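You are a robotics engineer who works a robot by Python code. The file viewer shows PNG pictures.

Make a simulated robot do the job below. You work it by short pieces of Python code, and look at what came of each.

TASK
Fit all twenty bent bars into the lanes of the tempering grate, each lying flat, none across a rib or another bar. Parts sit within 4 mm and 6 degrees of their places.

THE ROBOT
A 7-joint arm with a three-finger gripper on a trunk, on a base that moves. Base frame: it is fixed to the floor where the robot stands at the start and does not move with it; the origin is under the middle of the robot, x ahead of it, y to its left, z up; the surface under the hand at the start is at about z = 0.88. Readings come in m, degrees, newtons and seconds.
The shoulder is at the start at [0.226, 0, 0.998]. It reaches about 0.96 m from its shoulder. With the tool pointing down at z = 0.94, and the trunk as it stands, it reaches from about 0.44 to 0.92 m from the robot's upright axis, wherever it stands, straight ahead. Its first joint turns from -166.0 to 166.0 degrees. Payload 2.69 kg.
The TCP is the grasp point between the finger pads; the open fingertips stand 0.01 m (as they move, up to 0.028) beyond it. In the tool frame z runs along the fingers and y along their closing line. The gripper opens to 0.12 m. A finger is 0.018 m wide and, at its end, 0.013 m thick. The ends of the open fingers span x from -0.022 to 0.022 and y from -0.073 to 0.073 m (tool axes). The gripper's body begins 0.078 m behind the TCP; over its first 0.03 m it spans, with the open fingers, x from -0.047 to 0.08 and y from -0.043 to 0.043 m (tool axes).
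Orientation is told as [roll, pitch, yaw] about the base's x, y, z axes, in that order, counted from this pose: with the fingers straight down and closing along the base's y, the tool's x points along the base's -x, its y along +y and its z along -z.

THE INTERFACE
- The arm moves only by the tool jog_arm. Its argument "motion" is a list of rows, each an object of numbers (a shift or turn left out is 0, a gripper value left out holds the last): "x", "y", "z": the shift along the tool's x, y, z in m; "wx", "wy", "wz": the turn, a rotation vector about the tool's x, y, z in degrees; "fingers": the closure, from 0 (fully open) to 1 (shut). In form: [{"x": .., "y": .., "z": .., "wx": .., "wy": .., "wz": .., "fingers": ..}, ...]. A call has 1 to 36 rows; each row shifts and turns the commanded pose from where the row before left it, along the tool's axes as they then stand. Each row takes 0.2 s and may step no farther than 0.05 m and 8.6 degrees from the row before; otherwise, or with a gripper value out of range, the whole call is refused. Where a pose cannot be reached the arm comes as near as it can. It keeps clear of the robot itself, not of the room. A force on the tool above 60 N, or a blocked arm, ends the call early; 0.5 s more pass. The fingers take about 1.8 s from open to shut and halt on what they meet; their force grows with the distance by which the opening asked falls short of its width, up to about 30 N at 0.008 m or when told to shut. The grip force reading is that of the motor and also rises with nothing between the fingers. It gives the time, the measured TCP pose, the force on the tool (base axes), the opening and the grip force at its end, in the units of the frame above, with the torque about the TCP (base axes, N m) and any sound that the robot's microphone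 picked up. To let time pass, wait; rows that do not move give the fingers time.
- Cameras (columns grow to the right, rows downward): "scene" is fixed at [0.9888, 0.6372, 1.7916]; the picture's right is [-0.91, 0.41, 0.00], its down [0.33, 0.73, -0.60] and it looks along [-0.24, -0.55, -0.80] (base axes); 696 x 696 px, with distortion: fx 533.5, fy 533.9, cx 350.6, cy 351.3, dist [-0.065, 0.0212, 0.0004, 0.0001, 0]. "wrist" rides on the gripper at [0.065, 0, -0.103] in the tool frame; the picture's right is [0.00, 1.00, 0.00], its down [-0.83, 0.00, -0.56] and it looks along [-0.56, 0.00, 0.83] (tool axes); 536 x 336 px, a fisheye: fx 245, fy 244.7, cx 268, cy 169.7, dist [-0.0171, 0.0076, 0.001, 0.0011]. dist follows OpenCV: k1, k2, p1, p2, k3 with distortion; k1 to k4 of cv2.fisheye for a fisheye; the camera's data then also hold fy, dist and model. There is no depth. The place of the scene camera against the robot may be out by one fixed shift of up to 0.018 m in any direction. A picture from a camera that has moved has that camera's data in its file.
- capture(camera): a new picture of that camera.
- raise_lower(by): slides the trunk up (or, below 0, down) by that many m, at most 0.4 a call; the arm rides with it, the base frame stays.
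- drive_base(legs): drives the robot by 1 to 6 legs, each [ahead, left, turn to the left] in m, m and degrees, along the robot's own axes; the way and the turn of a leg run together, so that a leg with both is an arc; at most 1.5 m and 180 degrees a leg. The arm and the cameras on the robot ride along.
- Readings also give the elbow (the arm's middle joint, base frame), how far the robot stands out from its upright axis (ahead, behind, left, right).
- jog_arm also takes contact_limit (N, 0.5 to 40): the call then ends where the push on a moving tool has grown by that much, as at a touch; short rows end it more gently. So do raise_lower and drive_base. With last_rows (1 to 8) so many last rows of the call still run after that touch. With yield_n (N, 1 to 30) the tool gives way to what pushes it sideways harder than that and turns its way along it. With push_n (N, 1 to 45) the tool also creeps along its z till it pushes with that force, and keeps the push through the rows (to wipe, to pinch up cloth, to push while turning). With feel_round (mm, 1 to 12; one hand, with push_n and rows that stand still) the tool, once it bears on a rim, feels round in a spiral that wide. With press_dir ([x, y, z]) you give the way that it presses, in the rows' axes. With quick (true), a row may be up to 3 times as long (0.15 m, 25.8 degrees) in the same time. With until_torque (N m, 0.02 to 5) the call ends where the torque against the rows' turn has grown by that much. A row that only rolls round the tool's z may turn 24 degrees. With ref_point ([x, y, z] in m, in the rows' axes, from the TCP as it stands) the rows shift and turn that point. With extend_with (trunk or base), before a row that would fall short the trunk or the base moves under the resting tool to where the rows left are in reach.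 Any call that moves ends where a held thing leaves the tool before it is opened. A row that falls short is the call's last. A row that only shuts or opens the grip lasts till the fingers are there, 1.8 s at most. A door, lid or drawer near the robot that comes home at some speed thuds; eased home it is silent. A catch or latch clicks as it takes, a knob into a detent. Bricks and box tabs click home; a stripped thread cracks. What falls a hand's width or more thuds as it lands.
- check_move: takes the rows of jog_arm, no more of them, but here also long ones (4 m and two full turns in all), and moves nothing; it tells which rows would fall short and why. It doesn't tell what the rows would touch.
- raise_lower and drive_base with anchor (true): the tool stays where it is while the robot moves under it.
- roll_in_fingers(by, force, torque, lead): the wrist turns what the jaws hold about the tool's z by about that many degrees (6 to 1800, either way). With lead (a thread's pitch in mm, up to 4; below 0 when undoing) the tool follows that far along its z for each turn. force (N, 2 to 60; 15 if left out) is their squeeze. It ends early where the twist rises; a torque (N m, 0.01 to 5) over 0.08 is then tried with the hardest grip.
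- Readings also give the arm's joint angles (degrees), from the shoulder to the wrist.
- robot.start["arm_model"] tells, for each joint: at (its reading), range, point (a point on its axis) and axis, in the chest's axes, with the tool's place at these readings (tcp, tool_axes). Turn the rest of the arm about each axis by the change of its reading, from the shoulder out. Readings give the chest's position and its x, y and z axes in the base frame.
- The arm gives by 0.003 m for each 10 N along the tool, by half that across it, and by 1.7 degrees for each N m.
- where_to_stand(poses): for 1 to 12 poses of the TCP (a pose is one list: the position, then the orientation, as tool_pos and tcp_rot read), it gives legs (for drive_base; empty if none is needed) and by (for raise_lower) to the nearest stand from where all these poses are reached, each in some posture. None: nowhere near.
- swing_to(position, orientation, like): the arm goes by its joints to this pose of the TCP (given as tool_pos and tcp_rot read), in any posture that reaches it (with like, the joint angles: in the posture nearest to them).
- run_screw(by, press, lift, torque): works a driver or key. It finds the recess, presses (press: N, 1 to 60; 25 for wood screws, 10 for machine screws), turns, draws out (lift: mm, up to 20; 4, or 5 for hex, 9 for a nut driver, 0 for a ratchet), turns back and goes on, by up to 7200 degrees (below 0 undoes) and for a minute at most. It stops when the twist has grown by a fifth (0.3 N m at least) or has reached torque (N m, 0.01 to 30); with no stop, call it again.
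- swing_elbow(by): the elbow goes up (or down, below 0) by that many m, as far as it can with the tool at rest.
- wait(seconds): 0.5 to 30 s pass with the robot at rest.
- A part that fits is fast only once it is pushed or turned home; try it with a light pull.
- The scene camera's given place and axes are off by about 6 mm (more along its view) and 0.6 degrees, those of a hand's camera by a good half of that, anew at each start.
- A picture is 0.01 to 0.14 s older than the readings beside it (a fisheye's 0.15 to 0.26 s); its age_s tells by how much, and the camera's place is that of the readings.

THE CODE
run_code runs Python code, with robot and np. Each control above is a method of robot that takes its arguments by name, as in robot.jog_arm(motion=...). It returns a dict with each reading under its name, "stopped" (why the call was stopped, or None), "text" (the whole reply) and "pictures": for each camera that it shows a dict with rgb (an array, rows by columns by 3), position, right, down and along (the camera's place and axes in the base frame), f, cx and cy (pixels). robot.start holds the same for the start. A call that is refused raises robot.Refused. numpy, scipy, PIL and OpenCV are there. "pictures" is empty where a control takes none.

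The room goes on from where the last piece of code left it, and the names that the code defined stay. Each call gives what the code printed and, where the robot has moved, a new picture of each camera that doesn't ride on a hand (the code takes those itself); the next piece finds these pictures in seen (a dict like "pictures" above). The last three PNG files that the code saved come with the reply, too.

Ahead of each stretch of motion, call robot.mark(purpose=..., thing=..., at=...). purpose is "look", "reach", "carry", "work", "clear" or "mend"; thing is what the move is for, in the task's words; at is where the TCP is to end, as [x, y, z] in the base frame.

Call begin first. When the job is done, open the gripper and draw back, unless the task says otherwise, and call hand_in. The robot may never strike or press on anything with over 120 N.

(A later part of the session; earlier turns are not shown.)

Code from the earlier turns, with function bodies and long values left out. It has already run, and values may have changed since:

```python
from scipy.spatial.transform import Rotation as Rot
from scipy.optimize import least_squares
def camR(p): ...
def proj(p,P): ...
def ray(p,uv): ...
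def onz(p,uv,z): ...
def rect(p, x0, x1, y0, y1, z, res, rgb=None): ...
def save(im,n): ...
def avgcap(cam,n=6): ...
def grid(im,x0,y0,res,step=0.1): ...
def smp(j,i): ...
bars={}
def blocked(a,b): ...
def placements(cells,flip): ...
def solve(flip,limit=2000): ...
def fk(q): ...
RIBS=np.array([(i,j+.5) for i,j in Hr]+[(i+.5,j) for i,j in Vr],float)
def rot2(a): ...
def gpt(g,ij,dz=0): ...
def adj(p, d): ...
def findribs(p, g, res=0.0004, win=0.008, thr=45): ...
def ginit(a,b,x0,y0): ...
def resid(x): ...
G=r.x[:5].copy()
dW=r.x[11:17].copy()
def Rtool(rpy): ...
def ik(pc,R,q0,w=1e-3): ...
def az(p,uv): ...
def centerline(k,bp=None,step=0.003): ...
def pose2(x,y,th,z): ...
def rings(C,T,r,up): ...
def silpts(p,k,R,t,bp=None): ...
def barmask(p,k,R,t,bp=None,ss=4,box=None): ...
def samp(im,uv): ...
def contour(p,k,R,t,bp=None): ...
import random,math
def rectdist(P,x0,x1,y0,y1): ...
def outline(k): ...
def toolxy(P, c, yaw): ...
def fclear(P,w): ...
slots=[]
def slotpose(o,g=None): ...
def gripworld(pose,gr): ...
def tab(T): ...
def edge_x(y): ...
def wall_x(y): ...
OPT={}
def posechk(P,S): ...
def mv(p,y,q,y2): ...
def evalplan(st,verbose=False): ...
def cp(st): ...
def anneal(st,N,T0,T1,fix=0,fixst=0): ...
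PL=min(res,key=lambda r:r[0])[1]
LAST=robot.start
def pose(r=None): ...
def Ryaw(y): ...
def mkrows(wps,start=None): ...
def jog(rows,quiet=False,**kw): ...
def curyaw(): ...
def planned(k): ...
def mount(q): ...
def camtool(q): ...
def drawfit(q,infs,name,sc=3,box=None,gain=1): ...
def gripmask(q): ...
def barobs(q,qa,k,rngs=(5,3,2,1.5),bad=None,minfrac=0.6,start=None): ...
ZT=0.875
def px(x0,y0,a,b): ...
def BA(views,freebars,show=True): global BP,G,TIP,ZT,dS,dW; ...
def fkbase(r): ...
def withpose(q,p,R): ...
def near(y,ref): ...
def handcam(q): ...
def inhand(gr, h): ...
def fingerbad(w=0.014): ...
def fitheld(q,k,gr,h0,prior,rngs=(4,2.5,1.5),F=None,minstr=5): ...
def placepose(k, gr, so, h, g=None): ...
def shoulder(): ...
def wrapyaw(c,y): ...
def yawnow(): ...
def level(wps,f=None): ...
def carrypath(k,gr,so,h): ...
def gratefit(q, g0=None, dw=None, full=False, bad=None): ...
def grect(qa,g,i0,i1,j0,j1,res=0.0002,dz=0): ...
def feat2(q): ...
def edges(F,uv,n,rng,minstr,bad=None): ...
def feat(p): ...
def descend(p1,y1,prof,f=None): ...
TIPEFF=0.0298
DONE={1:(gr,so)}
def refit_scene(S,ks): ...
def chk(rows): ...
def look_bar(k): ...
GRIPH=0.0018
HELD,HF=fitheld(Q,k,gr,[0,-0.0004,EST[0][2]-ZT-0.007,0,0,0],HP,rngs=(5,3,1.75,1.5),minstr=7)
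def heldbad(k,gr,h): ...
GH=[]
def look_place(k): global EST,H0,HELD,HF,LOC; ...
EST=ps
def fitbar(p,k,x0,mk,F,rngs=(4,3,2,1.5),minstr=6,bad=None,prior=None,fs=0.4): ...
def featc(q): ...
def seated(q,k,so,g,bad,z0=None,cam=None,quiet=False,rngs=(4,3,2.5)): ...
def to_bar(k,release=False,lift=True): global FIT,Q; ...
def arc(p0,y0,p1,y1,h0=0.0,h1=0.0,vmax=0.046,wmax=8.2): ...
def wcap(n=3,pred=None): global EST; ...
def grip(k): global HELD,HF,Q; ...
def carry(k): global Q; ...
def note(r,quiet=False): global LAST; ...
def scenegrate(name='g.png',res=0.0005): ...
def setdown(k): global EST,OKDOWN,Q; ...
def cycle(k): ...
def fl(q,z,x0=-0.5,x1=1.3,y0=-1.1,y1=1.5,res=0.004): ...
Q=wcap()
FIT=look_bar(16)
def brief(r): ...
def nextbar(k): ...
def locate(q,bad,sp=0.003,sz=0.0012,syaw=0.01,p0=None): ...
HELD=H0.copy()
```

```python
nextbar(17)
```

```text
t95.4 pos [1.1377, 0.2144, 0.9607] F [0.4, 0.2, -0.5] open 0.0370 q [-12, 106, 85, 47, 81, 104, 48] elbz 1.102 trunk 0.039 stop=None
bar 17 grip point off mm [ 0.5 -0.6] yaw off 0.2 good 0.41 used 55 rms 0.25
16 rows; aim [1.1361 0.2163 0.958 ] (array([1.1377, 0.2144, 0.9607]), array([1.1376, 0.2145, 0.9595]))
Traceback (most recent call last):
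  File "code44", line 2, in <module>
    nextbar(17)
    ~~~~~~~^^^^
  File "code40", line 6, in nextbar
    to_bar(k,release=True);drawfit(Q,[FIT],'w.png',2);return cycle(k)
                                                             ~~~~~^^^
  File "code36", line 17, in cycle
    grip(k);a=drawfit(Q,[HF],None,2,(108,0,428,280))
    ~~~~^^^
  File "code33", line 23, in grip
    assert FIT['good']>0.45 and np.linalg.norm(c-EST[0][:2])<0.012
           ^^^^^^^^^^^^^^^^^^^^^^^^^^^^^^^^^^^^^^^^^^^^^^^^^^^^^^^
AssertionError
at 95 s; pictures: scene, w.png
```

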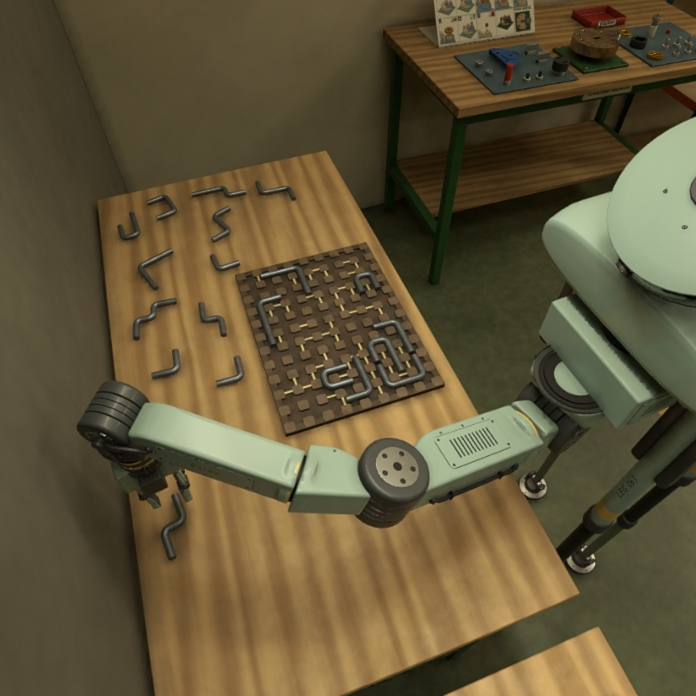

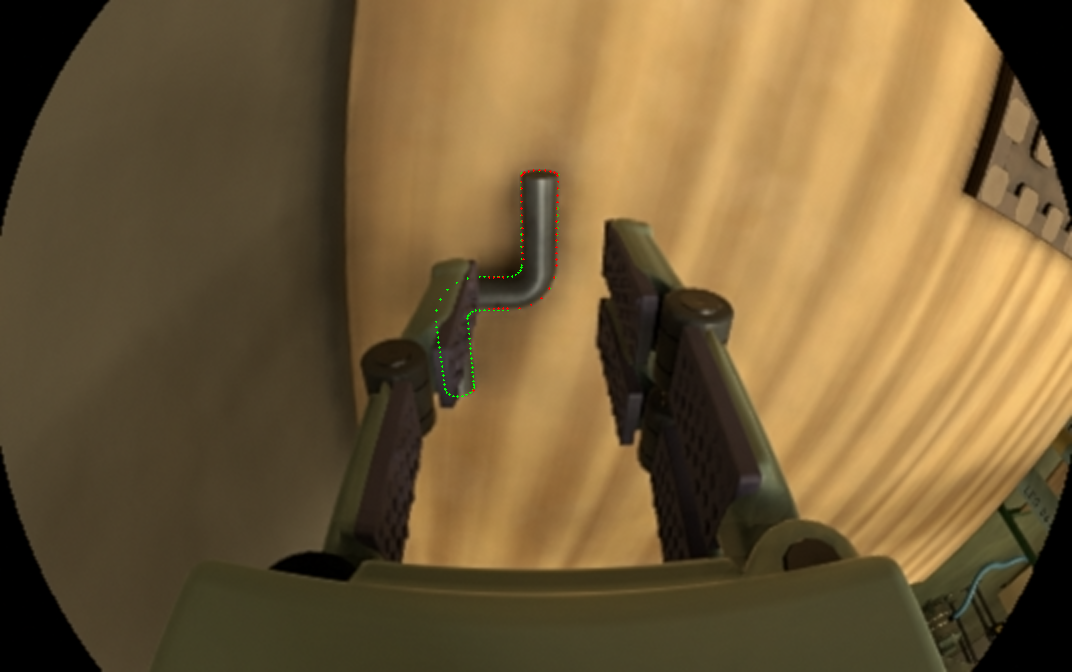

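```python
def grip(k):
    global Q,HELD,HF
    gr,so=planned(k);c,y=gripworld(FIT['x'],gr);y=near(np.degrees(y),yawnow());tgt=np.r_[c,ZT+TIPEFF+GRIPH]
    assert (np.abs(FIT['res'])<0.6).sum()>=42 and FIT['res'].std()<0.5 and np.linalg.norm(c-EST[0][:2])<0.012
    bars[k]['pose']=FIT['x'].copy()
    w=descend(tgt,y,[(0.26,0.7),(0.6,1),(0.86,1),(0.97,1),(1,1)])
    robot.mark(purpose='reach',thing='bent bar',at=[float(a) for a in tgt])
    r=jog(mkrows(w,EST)+[dict(fingers=0.96)],quiet=True)
    if r['stopped']: raise RuntimeError(r['stopped'])
    Q=wcap(pred=w[-1])
    HELD,HF=fitheld(Q,k,gr,[0,-0.0002,EST[0][2]-ZT-0.0076,0,0,0],[.005,.0004,.0012,.005,.005,.005],rngs=(6,4,2.5,1.75,1.5),minstr=7)
    print('gripped',k,(HELD[:3]*1000).round(1),np.degrees(HELD[3:]).round(1),HF['good'],HF['res'].std().round(2),'z',EST[0][2].round(4),'open',r['opening'],'F',r['force'],'gf',r['gripper_force'])
    HF['q']=Q
    assert 0.0125<r['opening']<0.0158 and HELD[2]<0.0264 and HF['good']>=20
cycle(17)
```

```text
gripped 17 [-1.1 -0.  23.8] [ 0. -0.  0.] 13 0.12 z 0.9094 open 0.0142 F [-0.1, 0.3, -0.1] gf 25.8
Traceback (most recent call last):
  File "code45", line 16, in <module>
    cycle(17)
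    ~~~~~^^^^
  File "code36", line 17, in cycle
    grip(k);a=drawfit(Q,[HF],None,2,(108,0,428,280))
    ~~~~^^^
  File "code45", line 15, in grip
    assert 0.0125<r['opening']<0.0158 and HELD[2]<0.0264 and HF['good']>=20
           ^^^^^^^^^^^^^^^^^^^^^^^^^^^^^^^^^^^^^^^^^^^^^^^^^^^^^^^^^^^^^^^^
AssertionError
at 98 s; pictures: scene
```

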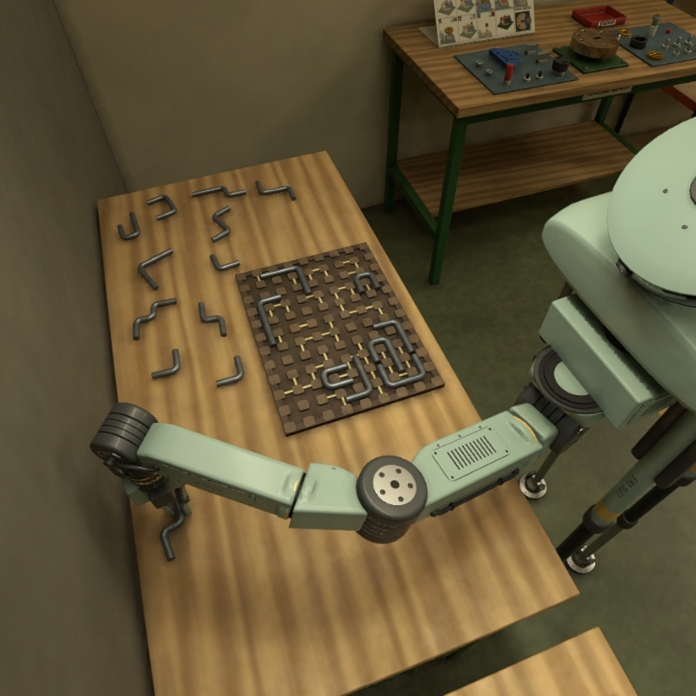

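```python
drawfit(Q,[HF],'w.png',5,(170,70,350,270),1.6);print(planned(17)[0])
```

```text
{'c': array([0.009, 0.   ]), 'yaw': np.float64(0.0), 'cost': np.float64(0.06170885327733841), 'seg': 0, 'cm': array([-0.029, -0.019]), 'w': 0.036}
at 98 s; pictures: w.png
```

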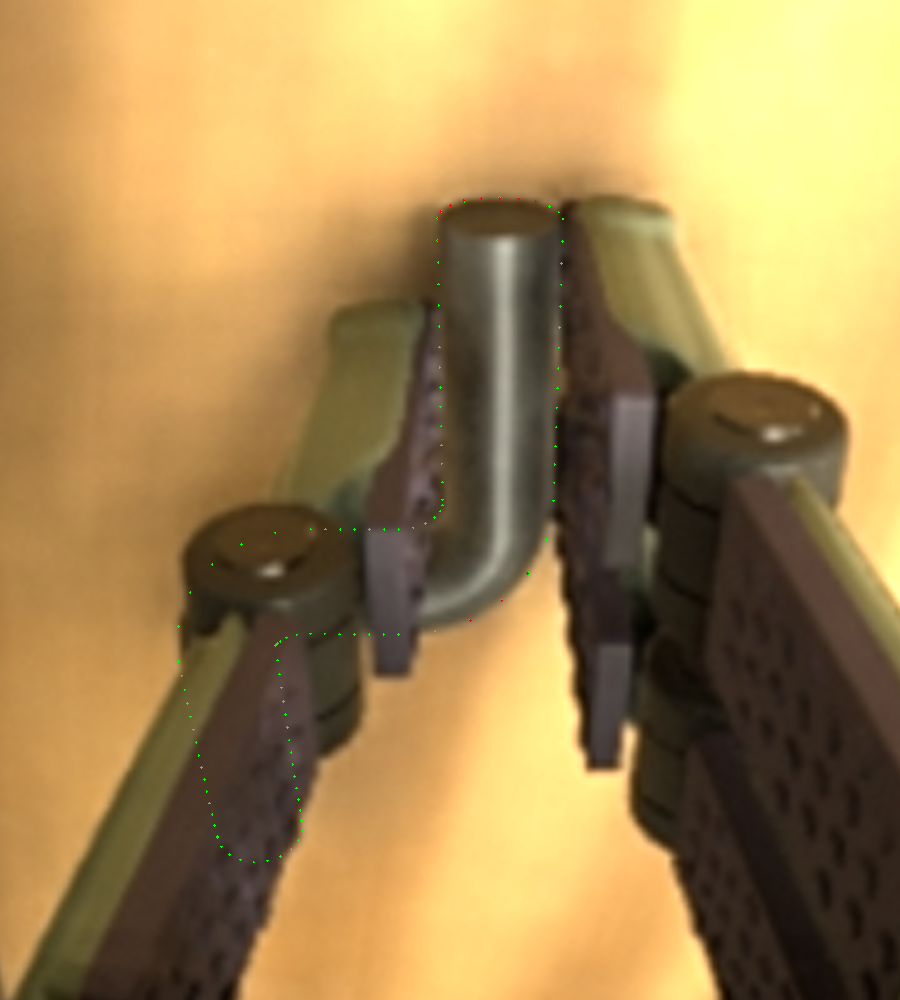

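```python
def look_place(k):
    global HELD,HF,H0,EST,LOC
    gr,so=planned(k);H0=HELD.copy()
    HELD,HF=fitheld(Q,k,gr,H0,[.0006,.0003,.0006,.015,.008,.003],rngs=(3,2,1.5),minstr=7)
    ps,x,ob,s=locate(Q,heldbad(k,gr,HELD));LOC=(x,len(ob),s);EST=ps
    c,y=placepose(k,gr,so,HELD)
    GH.append(dict(q=Q,ob=ob))
    print('held',(HELD[:3]*1000).round(1),np.degrees(HELD[3:]).round(1),HF['good'],HF['res'].std().round(2),'| ribs',len(ob),round(s,2),'loc',(x[:3]*1000).round(1),np.degrees(x[3:]).round(2),'| corr',((c-EST[0][:2])*1000).round(1),round(near(y,yawnow())-yawnow(),2))
    HF['ribs']=dict(uv=proj(adj(withpose(Q,*ps),dW),gpt(G,RIBS[[o[0] for o in ob]])),E=np.array([o[1] for o in ob]))
carry(17);drawfit(Q,[HF,HF['ribs']],'w.png',2,None,1.15);print(LAST['torque'])
```

```text
t101.8 pos [0.6413, -0.1947, 0.9394] F [-0.1, 0.0, -1.5] open 0.0142 q [34, 106, 82, 79, 76, 101, 68] elbz 1.0984 trunk 0.039 stop=None
held [-1.   0.  23.9] [ 0. -0.  0.] 8 0.15 | ribs 27 0.17 loc [-0.5  0.4 -0.2] [0.05 0.14 0.09] | corr [ 2.4 -0.4] -0.14
[0.03, 0.02, 0.02]
at 102 s; pictures: scene, w.png
```

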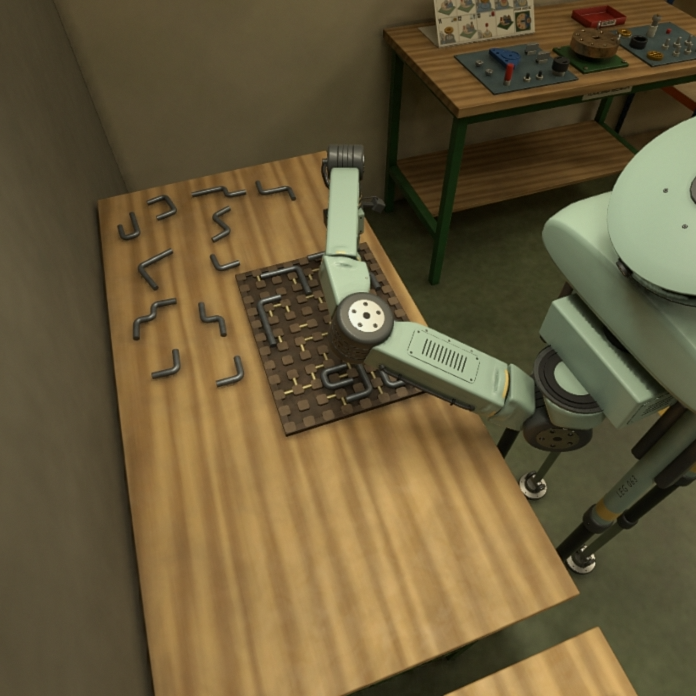

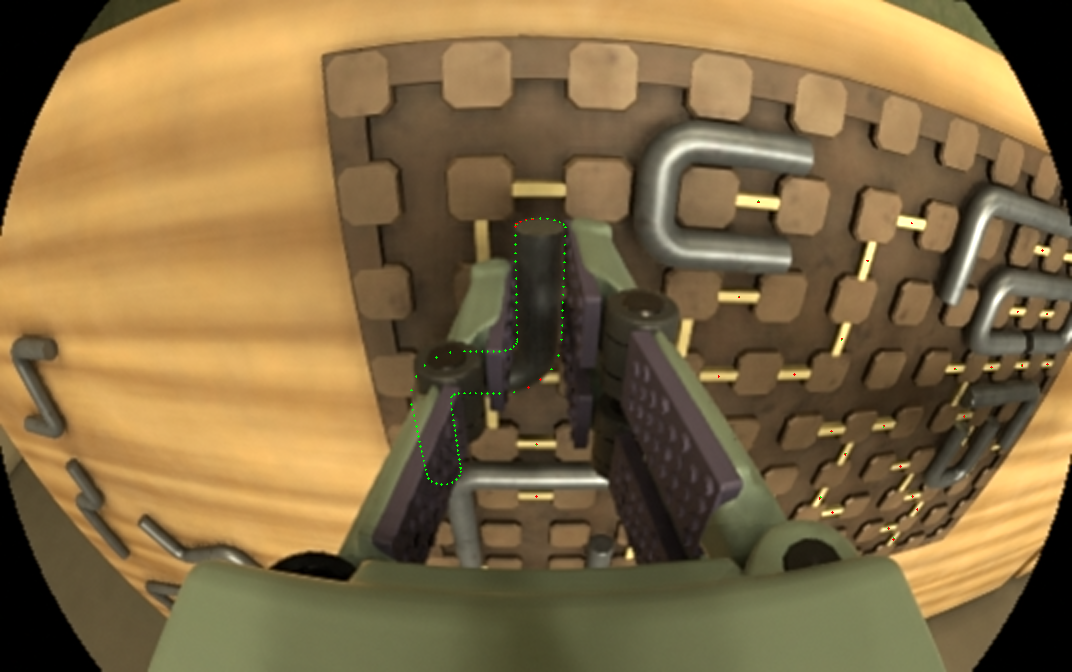

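```python
print(setdown(17));drawfit(Q,[],'w.png',2,(108,0,428,280),1.15);
```

```text
down: left mm [-0.4 -0.5] yaw -0.12 z 0.9203 ribs 26 slip [ 0.1 -0.1 -0.2] [ 0.  -0.1 -0.1] F [0.7, -0.4, -1.1] T [0.04, 0.07, 0.01]
True
at 103 s; pictures: scene, w.png
```

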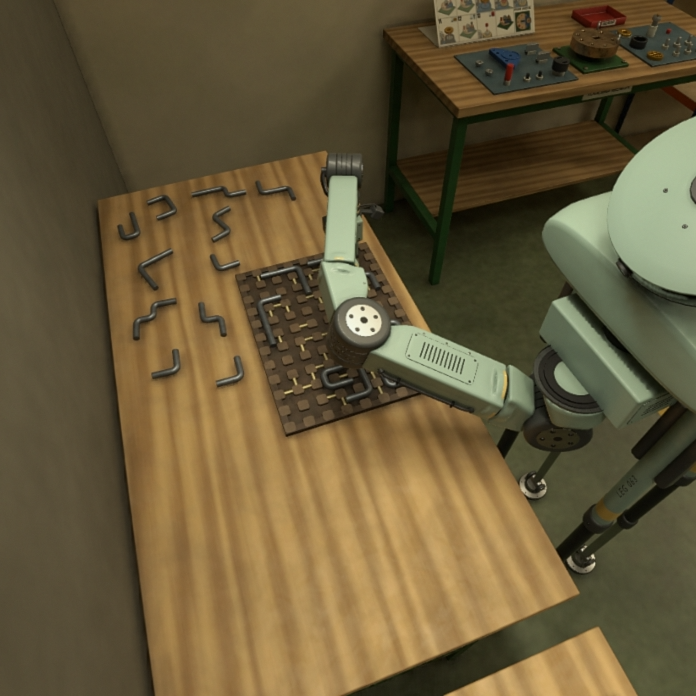

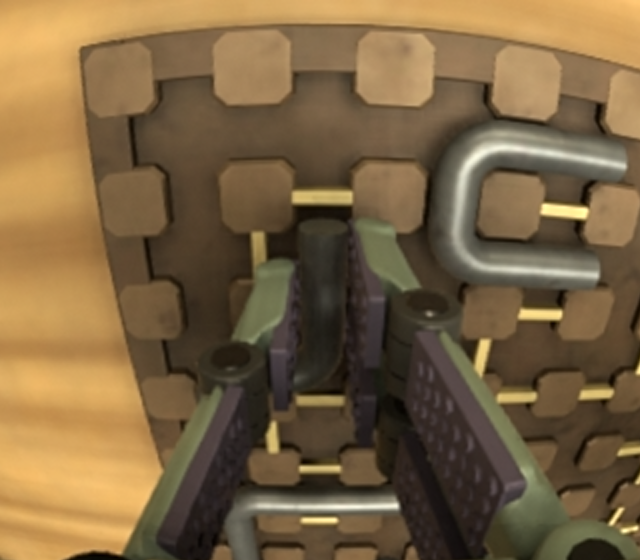

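```python
def grip(k):
    global Q,HELD,HF
    gr,so=planned(k);c,y=gripworld(FIT['x'],gr);y=near(np.degrees(y),yawnow());tgt=np.r_[c,ZT+TIPEFF+GRIPH]
    assert (np.abs(FIT['res'])<0.6).sum()>=42 and FIT['res'].std()<0.5 and np.linalg.norm(c-EST[0][:2])<0.012
    bars[k]['pose']=FIT['x'].copy()
    w=descend(tgt,y,[(0.26,0.7),(0.6,1),(0.86,1),(0.97,1),(1,1)])
    robot.mark(purpose='reach',thing='bent bar',at=[float(a) for a in tgt])
    r=jog(mkrows(w,EST)+[dict(fingers=0.96)],quiet=True)
    if r['stopped']: raise RuntimeError(r['stopped'])
    Q=wcap(pred=w[-1])
    HELD,HF=fitheld(Q,k,gr,[0,-0.0002,EST[0][2]-ZT-0.0076,0,0,0],[.005,.0004,.0012,.005,.005,.005],rngs=(6,4,2.5,1.75,1.5),minstr=7)
    print('gripped',k,(HELD[:3]*1000).round(1),np.degrees(HELD[3:]).round(1),HF['good'],HF['res'].std().round(2),'z',EST[0][2].round(4),'open',r['opening'],'F',r['force'],'gf',r['gripper_force'])
    drawfit(Q,[HF],'w.png',3,(108,0,428,280))
    assert 0.0125<r['opening']<0.0158 and HELD[2]<0.0264 and HF['good']>=10 and abs(HELD[0])<0.003
nextbar(12)
```

```text
t106.9 pos [0.9904, -0.0041, 0.9566] F [-0.3, 0.4, 0.2] open 0.0372 q [2, 105, 80, 65, 80, 104, 116] elbz 1.0943 trunk 0.039 stop=None
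bar 12 grip point off mm [-2.9  0.9] yaw off 0.8 good 0.91 used 92 rms 0.31
16 rows; aim [ 0.9874 -0.0014  0.958 ] (array([ 0.9904, -0.0041,  0.9566]), array([ 0.9911, -0.005 ,  0.9564]))
gripped 12 [ 0.1  0.  23.7] [ 0.1  0.  -0.3] 50 0.44 z 0.9092 open 0.0138 F [-0.7, -0.2, -0.5] gf 25.2
t112.7 pos [0.5967, -0.1993, 0.9347] F [0.4, 0.5, -1.8] open 0.0138 q [36, 112, 90, 81, 68, 94, -25] elbz 1.134 trunk 0.039 stop=None
held [ 0.2  0.1 23.9] [ 0.2  0.  -0.3] 24 0.45 | ribs 18 0.22 loc [-0.  -0.3  0.4] [-0.05 -0.01  0.21] | corr [1.2 0.3] -0.5
down: left mm [-0.8 -0.5] yaw 0.07 z 0.9203 ribs 16 slip [-0.  -0.2 -0.1] [-0.  0. -0.] F [0.1, 0.0, -0.9] T [0.02, 0.04, 0.02]
ok True
at 114 s; pictures: scene, w.png
```

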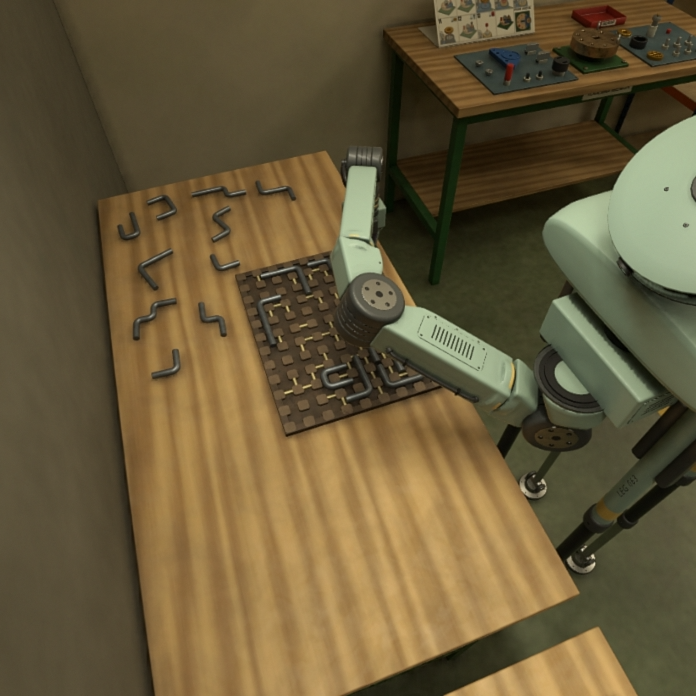

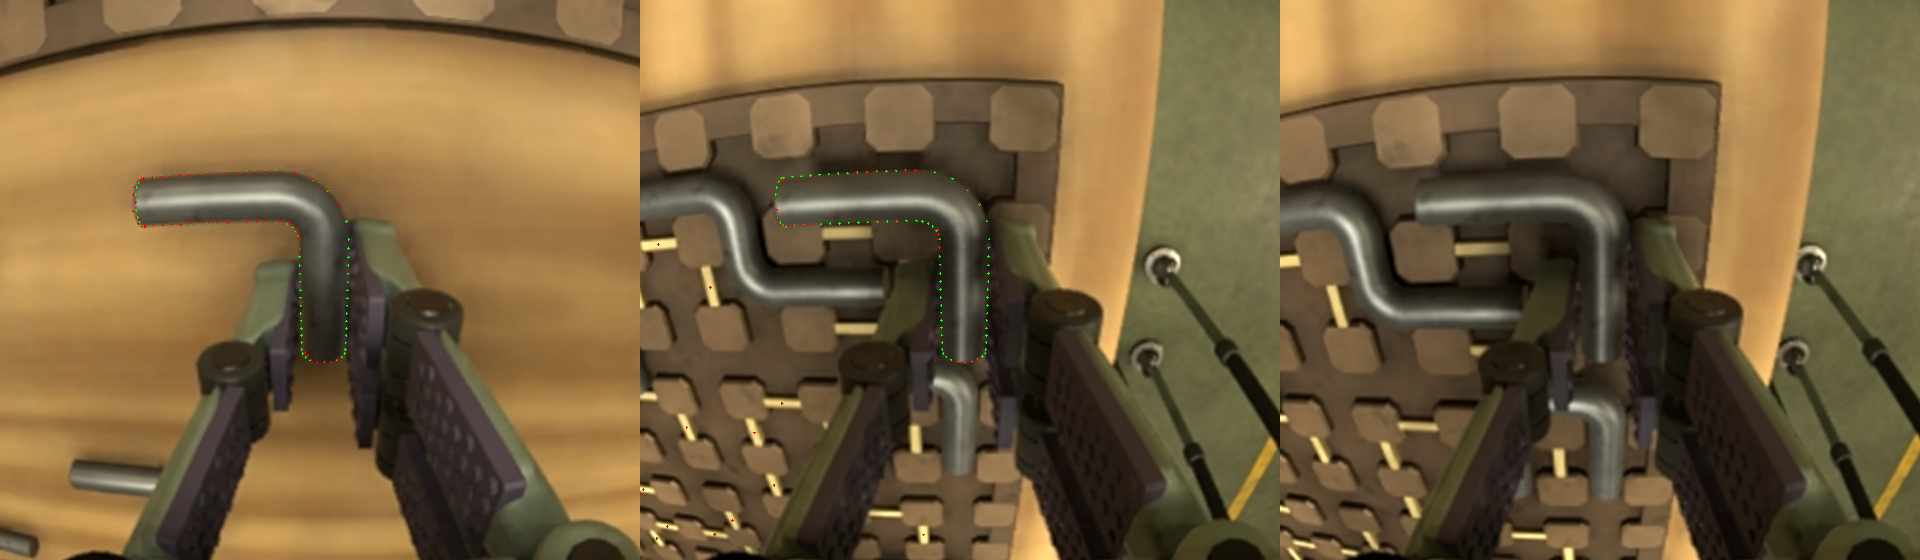

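```python
S=avgcap('scene',4);REST=[k for k in bars if k not in DONE];refit_scene(S,REST)
old={k:planned(k) for k in bars}
for (k,si),L in OPT.items():
    for o in L:
        gr=bars[k]['gr'][o['gi']];c1,y1=gripworld(bars[k]['pose'],gr);c2,y2=gripworld(slotpose(slots[si]['opt'][k][o['oi']]),gr)
        o['a']=(c1[0],c1[1],math.degrees(y1));o['b']=(c2[0],c2[1],math.degrees(y2))
PL['stands'][0]=[shoulder()[0],shoulder()[1],-0.4]
print(evalplan(PL))
res=[anneal(cp(PL),60000,T,0.05,fix=10,fixst=1) for T in (1,3,5)];print([round(r[0],1) for r in res])
PL2=min(res,key=lambda r:r[0])[1];print(PL2['stands'],PL2['cuts'],PL2['order']);evalplan(PL2,True)
```

```text
2 [ 0. -0.] -0.0 0.91 | 4 [0.2 0.3] -0.2 0.78 | 5 [0. 0.] 0.0 0.92 | 6 [ 0.  -0.1] -0.0 0.75 | 7 [ 0.2 -0.1] 0.1 0.82 | 8 [ 0.  -0.2] 0.1 0.93 | 9 [ 0.  -0.1] -0.0 0.86 | 10 [ 0. -0.] 0.0 0.98 | 11 [-0.  0.] 0.0 0.97 | 13 [0. 0.] 0.0 0.96 | 
147.50759450346925
[np.float64(147.0), np.float64(147.0), np.float64(147.0)]
[[np.float64(0.4948), np.float64(0.35969), -0.4], [0.4639044035118197, -0.3163725887423882, 35.325087390408356]] [4, 10] [1, 19, 3, 18, 16, 15, 20, 14, 17, 12, 7, 13, 6, 2, 9, 5, 4, 11, 10, 8]
0 1 slot 2 g 1 pick [ 0.581 -0.381] 52 d0.52 place [0.613 0.028] 86 d0.39 j7 34 34 pen 0 tq 0.023 conf 0 wall 0.522
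0 19 slot 4 g 0 pick [0.792 0.244] 84 d0.62 place [ 0.603 -0.125] 86 d0.40 j7 86 13 pen 0 tq 0.045 conf 0 wall 0.371
0 3 slot 13 g 0 pick [ 0.711 -0.381] 95 d0.62 place [ 0.87  -0.124] 266 d0.66 j7 13 -122 pen 0 tq 0.023 conf 0 wall 0.407
0 18 slot 7 g 0 pick [0.696 0.268] 167 d0.54 place [0.779 0.101] -4 d0.57 j7 -2 152 pen 0 tq 0.045 conf 0 wall 0.429
1 16 slot 1 g 1 pick [1.093 0.381] -5 d0.60 place [0.659 0.147] -4 d0.27 j7 150 55 pen 3.0 tq 0.047 conf 0 wall 0.077
1 15 slot 0 g 1 pick [1.01  0.265] 24 d0.52 place [0.654 0.065] 86 d0.33 j7 99 -37 pen 0 tq 0.043 conf 0 wall 0.143
1 20 slot 18 g 2 pick [0.814 0.381] 48 d0.32 place [ 0.75 -0.21] 86 d0.62 j7 64 -5 pen 0 tq 0.072 conf 0 wall 0.341
1 14 slot 6 g 0 pick [1.063 0.03 ] 101 d0.66 place [0.733 0.112] 86 d0.34 j7 23 -21 pen 0 tq 0.023 conf 1 wall 0.076
1 17 slot 10 g 0 pick [1.138 0.214] 95 d0.66 place [ 0.645 -0.195] -4 d0.57 j7 47 68 pen 0 tq 0.062 conf 0 wall 0.023
1 12 slot 5 g 1 pick [ 0.988 -0.004] -5 d0.61 place [ 0.598 -0.2  ] 86 d0.57 j7 114 -27 pen 0 tq 0.03 conf 1 wall 0.156
2 7 slot 16 g 1 pick [ 0.975 -0.613] 99 d0.59 place [ 0.758 -0.088] 86 d0.37 j7 13 66 pen 0 tq 0.047 conf 0 wall 0.124
2 13 slot 17 g 0 pick [ 1.07  -0.097] 83 d0.64 place [ 0.805 -0.091] -4 d0.41 j7 88 156 pen 0 tq 0.029 conf 0 wall 0.066
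2 6 slot 9 g 0 pick [ 0.891 -0.318] 3 d0.43 place [ 0.686 -0.159] -4 d0.27 j7 118 143 pen 0 tq 0.029 conf 0 wall 0.232
2 2 slot 19 g 2 pick [ 0.703 -0.55 ] -5 d0.33 place [ 0.828 -0.207] -4 d0.38 j7 71 136 pen 0 tq 0.004 conf 0 wall 0.404
2 9 slot 14 g 0 pick [ 1.057 -0.415] 16 d0.60 place [ 0.72  -0.087] 86 d0.34 j7 118 67 pen 0 tq 0.079 conf 0 wall 0.053
2 5 slot 3 g 1 pick [ 0.871 -0.474] 109 d0.44 place [ 0.642 -0.08 ] 176 d0.30 j7 -8 -17 pen 0 tq 0.004 conf 1 wall 0.224
2 4 slot 11 g 2 pick [ 0.854 -0.621] 175 d0.50 place [0.879 0.01 ] 266 d0.53 j7 -84 -94 pen 0 tq 0.051 conf 0 wall 0.214
2 11 slot 15 g 0 pick [ 0.988 -0.204] 262 d0.54 place [ 0.696 -0.008] 176 d0.39 j7 -115 -7 pen 0 tq 0.062 conf 0 wall 0.142
2 10 slot 12 g 0 pick [ 1.057 -0.263] 170 d0.60 place [ 0.772 -0.013] 176 d0.43 j7 -22 -10 pen 0 tq 0.112 conf 0 wall 0.031
2 8 slot 8 g 1 pick [ 1.077 -0.565] 271 d0.66 place [0.847 0.135] 176 d0.59 j7 -138 15 pen 0 tq 0.046 conf 0 wall 0.026
at 114 s; pictures: none, as the robot has not moved
```

```python
PL=PL2
k=7;gr,so=planned(k);c,y=gripworld(bars[k]['pose'],gr);y=near(np.degrees(y),90)
bx=np.array(LAST['robot x, y, heading']);h0=np.radians(bx[2]);h1=np.radians(33.0)
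sh0=shoulder()[:2];ax0=sh0-0.226*np.array([np.cos(h0),np.sin(h0)]);ax1=np.array([0.462,-0.316])-0.226*np.array([np.cos(h1),np.sin(h1)])
th=h1-h0;V=np.array([[np.sin(th),-(1-np.cos(th))],[1-np.cos(th),np.sin(th)]])/th
leg=np.linalg.solve(V,rot2(-h0)@(ax1-ax0));print(ax0,bx,ax1,leg)
p0=EST[0];y0=yawnow();up=np.array([0,0,1.]);p1=np.r_[ax0+rot2(-th)@(c-ax1),0.972];y1=y-np.degrees(th);print(p1,y1)
w=level([(p0+up*0.010,y0),(p0+up*0.028,y0)]+arc(p0+up*0.028,y0,p1,y1,0.025,0))
w=[(a,b,1-0.037/0.12 if i>=3 else None) for i,(a,b,_) in enumerate(w)]
rows=[dict(fingers=0.83)]+mkrows(w,EST);chk(rows)
robot.mark(purpose='clear',thing='bent bar',at=[float(a) for a in p1])
r=jog(rows);assert not r['stopped']
robot.mark(purpose='reach',thing='bent bar',at=[float(c[0]),float(c[1]),0.972])
r=note(robot.drive_base(legs=[[float(leg[0]),float(leg[1]),float(np.degrees(th))]]));print(r['robot x, y, heading'],shoulder(),c,y,r['tcp_rot'])
Q=wcap();FIT=look_bar(7)
drawfit(Q,[FIT],'w.png',2);S=scenegrate()
```

```text
[0.2688 0.3613] [ 0.2672  0.3629 -0.4   ] [ 0.2725 -0.4391] [-0.2243 -0.7802]
[ 0.7597 -0.1702  0.972 ] 65.31369435556789
t116.7 pos [0.7588, -0.1704, 0.9732] F [0.5, 0.3, 0.7] open 0.0374 q [25, 111, 86, 71, 71, 100, 16] elbz 1.1296 trunk 0.039 stop=None
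t123.1 pos [0.9716, -0.6073, 0.9724] F [-0.1, 0.1, -0.3] open 0.0374 q [25, 111, 86, 71, 71, 100, 16] elbz 1.1319 trunk 0.037 stop=None
[0.2692, -0.4333, 32.8] [ 0.4589 -0.3083  0.998 ] [ 0.9749 -0.6126] 98.7136943555679 [-0.4, 0.3, 98.5]
bar 7 grip point off mm [ 1.6 -6.7] yaw off 0.7 good 0.67 used 100 rms 0.26
at 123 s; pictures: scene, w.png, g.png
```

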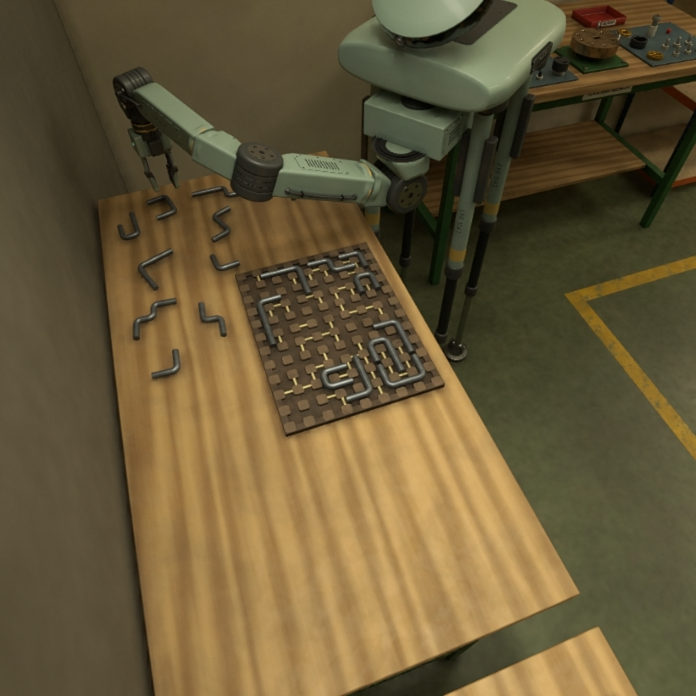

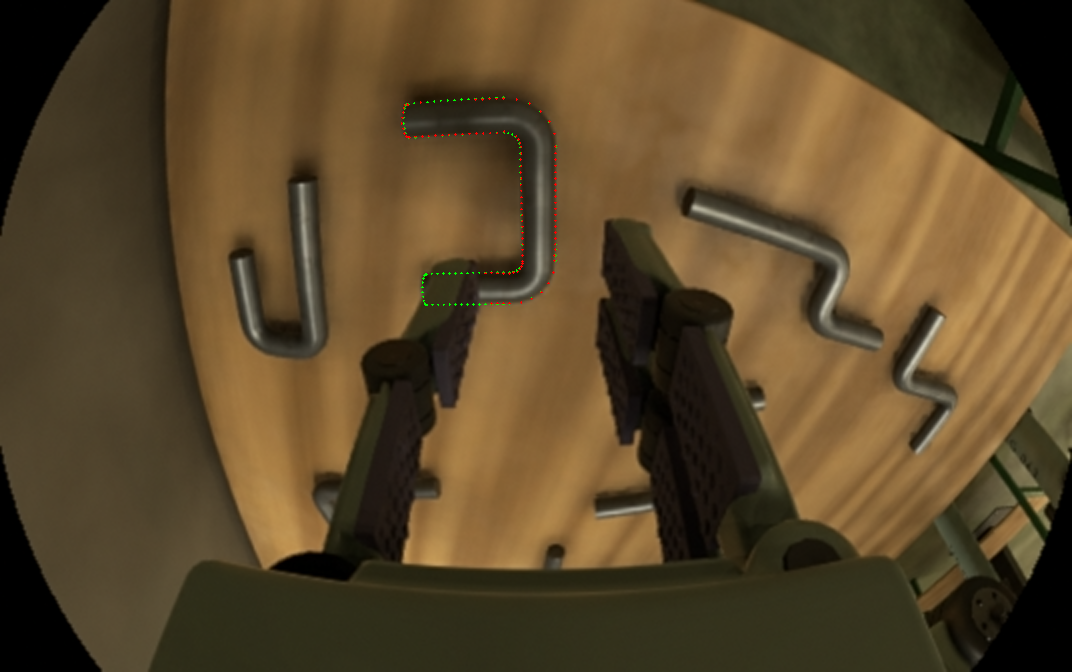

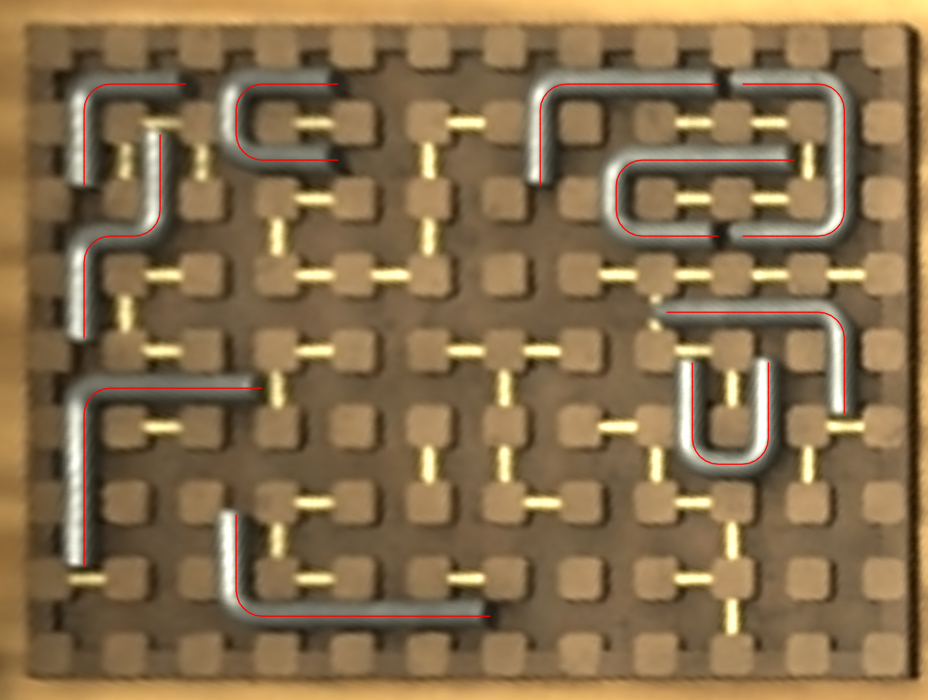

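```python
cycle(7)
```

```text
gripped 7 [ 1.1 -0.3 24.6] [0.  0.1 0. ] 40 0.26 z 0.9098 open 0.0142 F [0.2, 0.2, 0.2] gf 26.5
t129.4 pos [0.757, -0.0883, 0.9362] F [0.5, -0.2, -1.7] open 0.0142 q [-68, 103, 68, 122, 67, 101, 67] elbz 1.0948 trunk 0.037 stop=None
held [ 1.1 -0.3 24.5] [0.3 0.  0. ] 39 0.37 | ribs 15 0.13 loc [-0.1  0.1 -0.1] [-0.07  0.02  0.12] | corr [0.6 1. ] -0.35
down: left mm [-0.4 -0.7] yaw 0.11 z 0.9215 ribs 15 slip [-0.1 -0.  -0.2] [-0.3 -0.2  0.1] F [0.0, 1.1, -1.8] T [0.02, 0.06, -0.01]
ok True
at 131 s; pictures: scene, w.png
```

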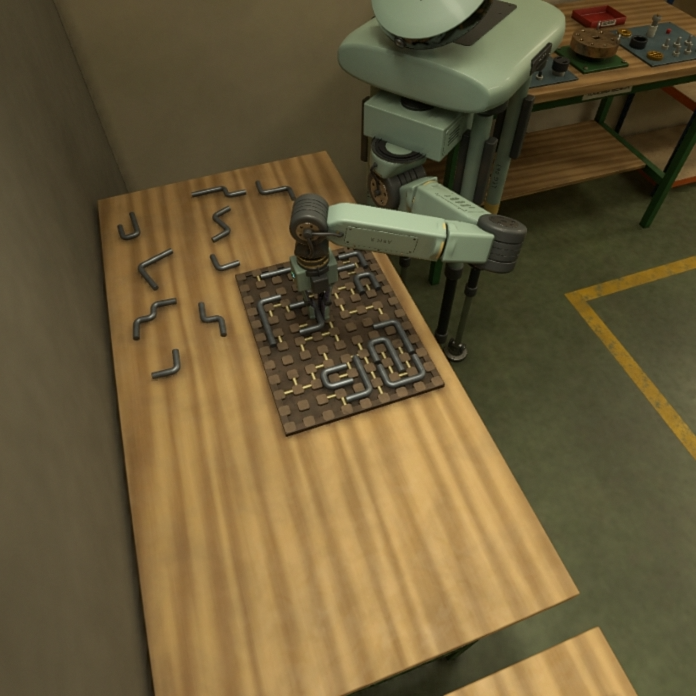

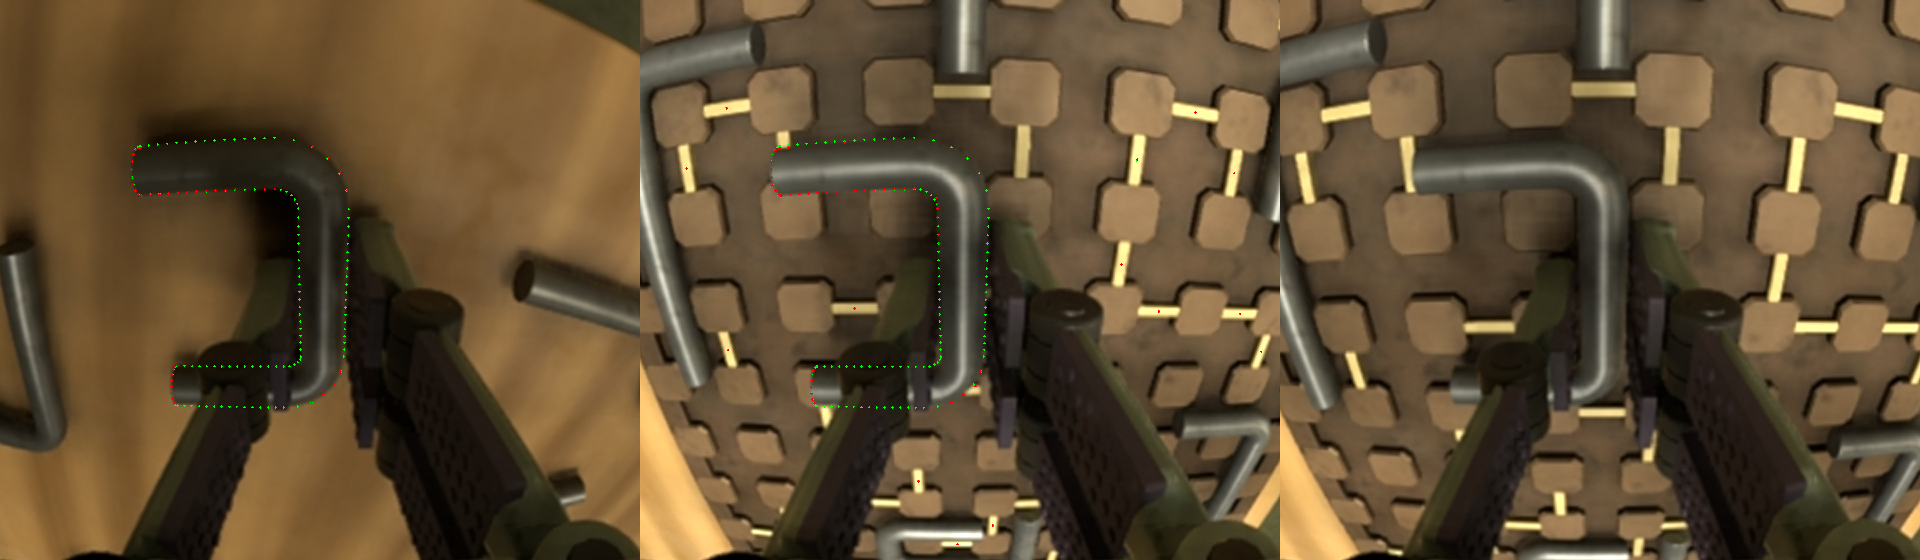

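```python
nextbar(13)
```

```text
t134.1 pos [1.0706, -0.0988, 0.9599] F [0.2, 0.3, 0.3] open 0.0364 q [-14, 107, 86, 54, 78, 103, 89] elbz 1.1056 trunk 0.037 stop=None
bar 13 grip point off mm [-0.1  1. ] yaw off 0.7 good 0.59 used 57 rms 0.28
14 rows; aim [ 1.0702 -0.0973  0.958 ] (array([ 1.0706, -0.0988,  0.9599]), array([ 1.0699, -0.0981,  0.9594]))
gripped 13 [ 1.3 -0.1 22.7] [ 0.1 -0.1 -0. ] 26 0.38 z 0.9097 open 0.014 F [0.7, -0.3, 0.3] gf 24.6
t139.9 pos [0.807, -0.0906, 0.9374] F [-0.2, -0.3, -2.1] open 0.0140 q [-59, 103, 71, 115, 70, 101, 156] elbz 1.0892 trunk 0.037 stop=None
held [ 1.2 -0.1 22.7] [ 0.1 -0.1 -0. ] 13 0.54 | ribs 21 0.13 loc [-0.3  0.6 -0.1] [ 0.02 -0.05  0.09] | corr [-0.4 -0.6] -0.18
down: left mm [-0.3  0.4] yaw -0.24 z 0.9201 ribs 20 slip [ 0.  -0.3  0.4] [0.2 0.2 0.1] F [-0.6, -0.4, -0.3] T [0.03, 0.03, 0.02]
ok True
at 141 s; pictures: scene, w.png
```

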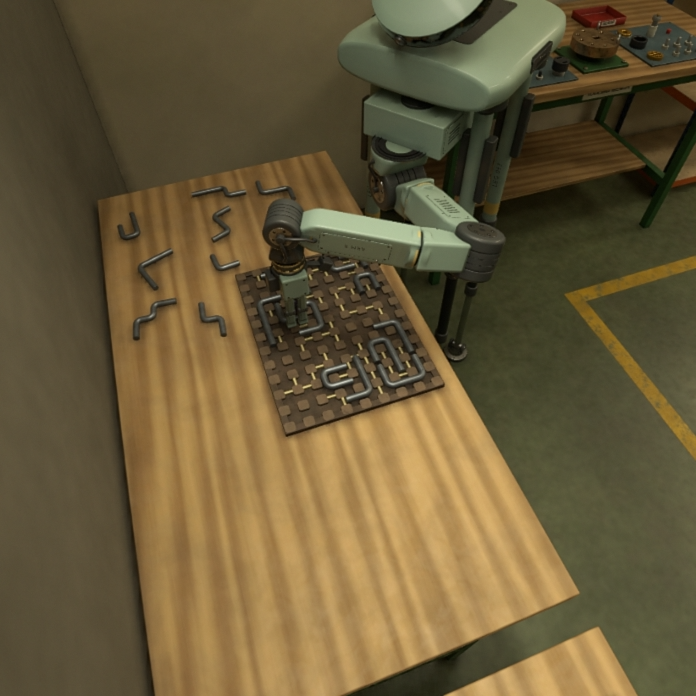

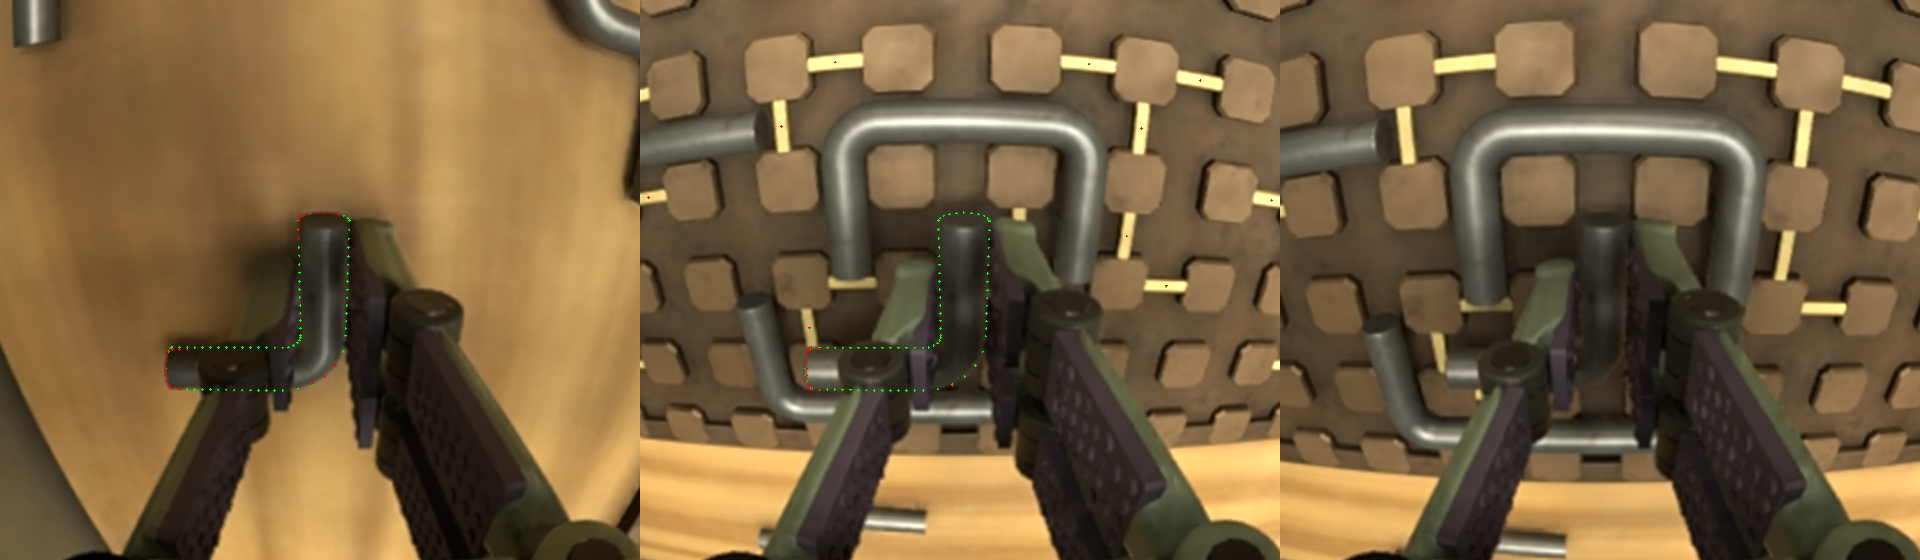

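```python
nextbar(6)
```

```text
t144.3 pos [0.8891, -0.3171, 0.9557] F [0.1, 0.0, 0.5] open 0.0371 q [-26, 112, 75, 109, 64, 96, 123] elbz 1.1406 trunk 0.037 stop=None
bar 6 grip point off mm [-0.2 -2. ] yaw off 0.2 good 0.51 used 52 rms 0.31
13 rows; aim [ 0.8909 -0.3177  0.958 ] (array([ 0.8891, -0.3171,  0.9557]), array([ 0.8898, -0.3186,  0.9575]))
gripped 6 [-0.2 -0.1 23.7] [-0.  -0.   0.2] 25 0.31 z 0.9093 open 0.014 F [0.0, 0.6, -0.6] gf 25.6
t149.2 pos [0.6859, -0.1589, 0.9395] F [0.2, -1.2, -1.4] open 0.0140 q [-73, 102, 59, 138, 58, 100, 146] elbz 1.0933 trunk 0.037 stop=None
held [-0.3 -0.2 23.5] [-0.2 -0.1  0.2] 12 0.44 | ribs 31 0.14 loc [-0.3  1.1  0.6] [ 0.03 -0.02  0.06] | corr [ 0.  -0.7] -0.15
down: left mm [0.5 0.2] yaw 0.34 z 0.9199 ribs 26 slip [ 0.3 -0.2  0.3] [0.2 0.  0. ] F [-0.1, 0.2, -0.5] T [-0.01, 0.0, 0.0]
ok True
at 151 s; pictures: scene, w.png
```

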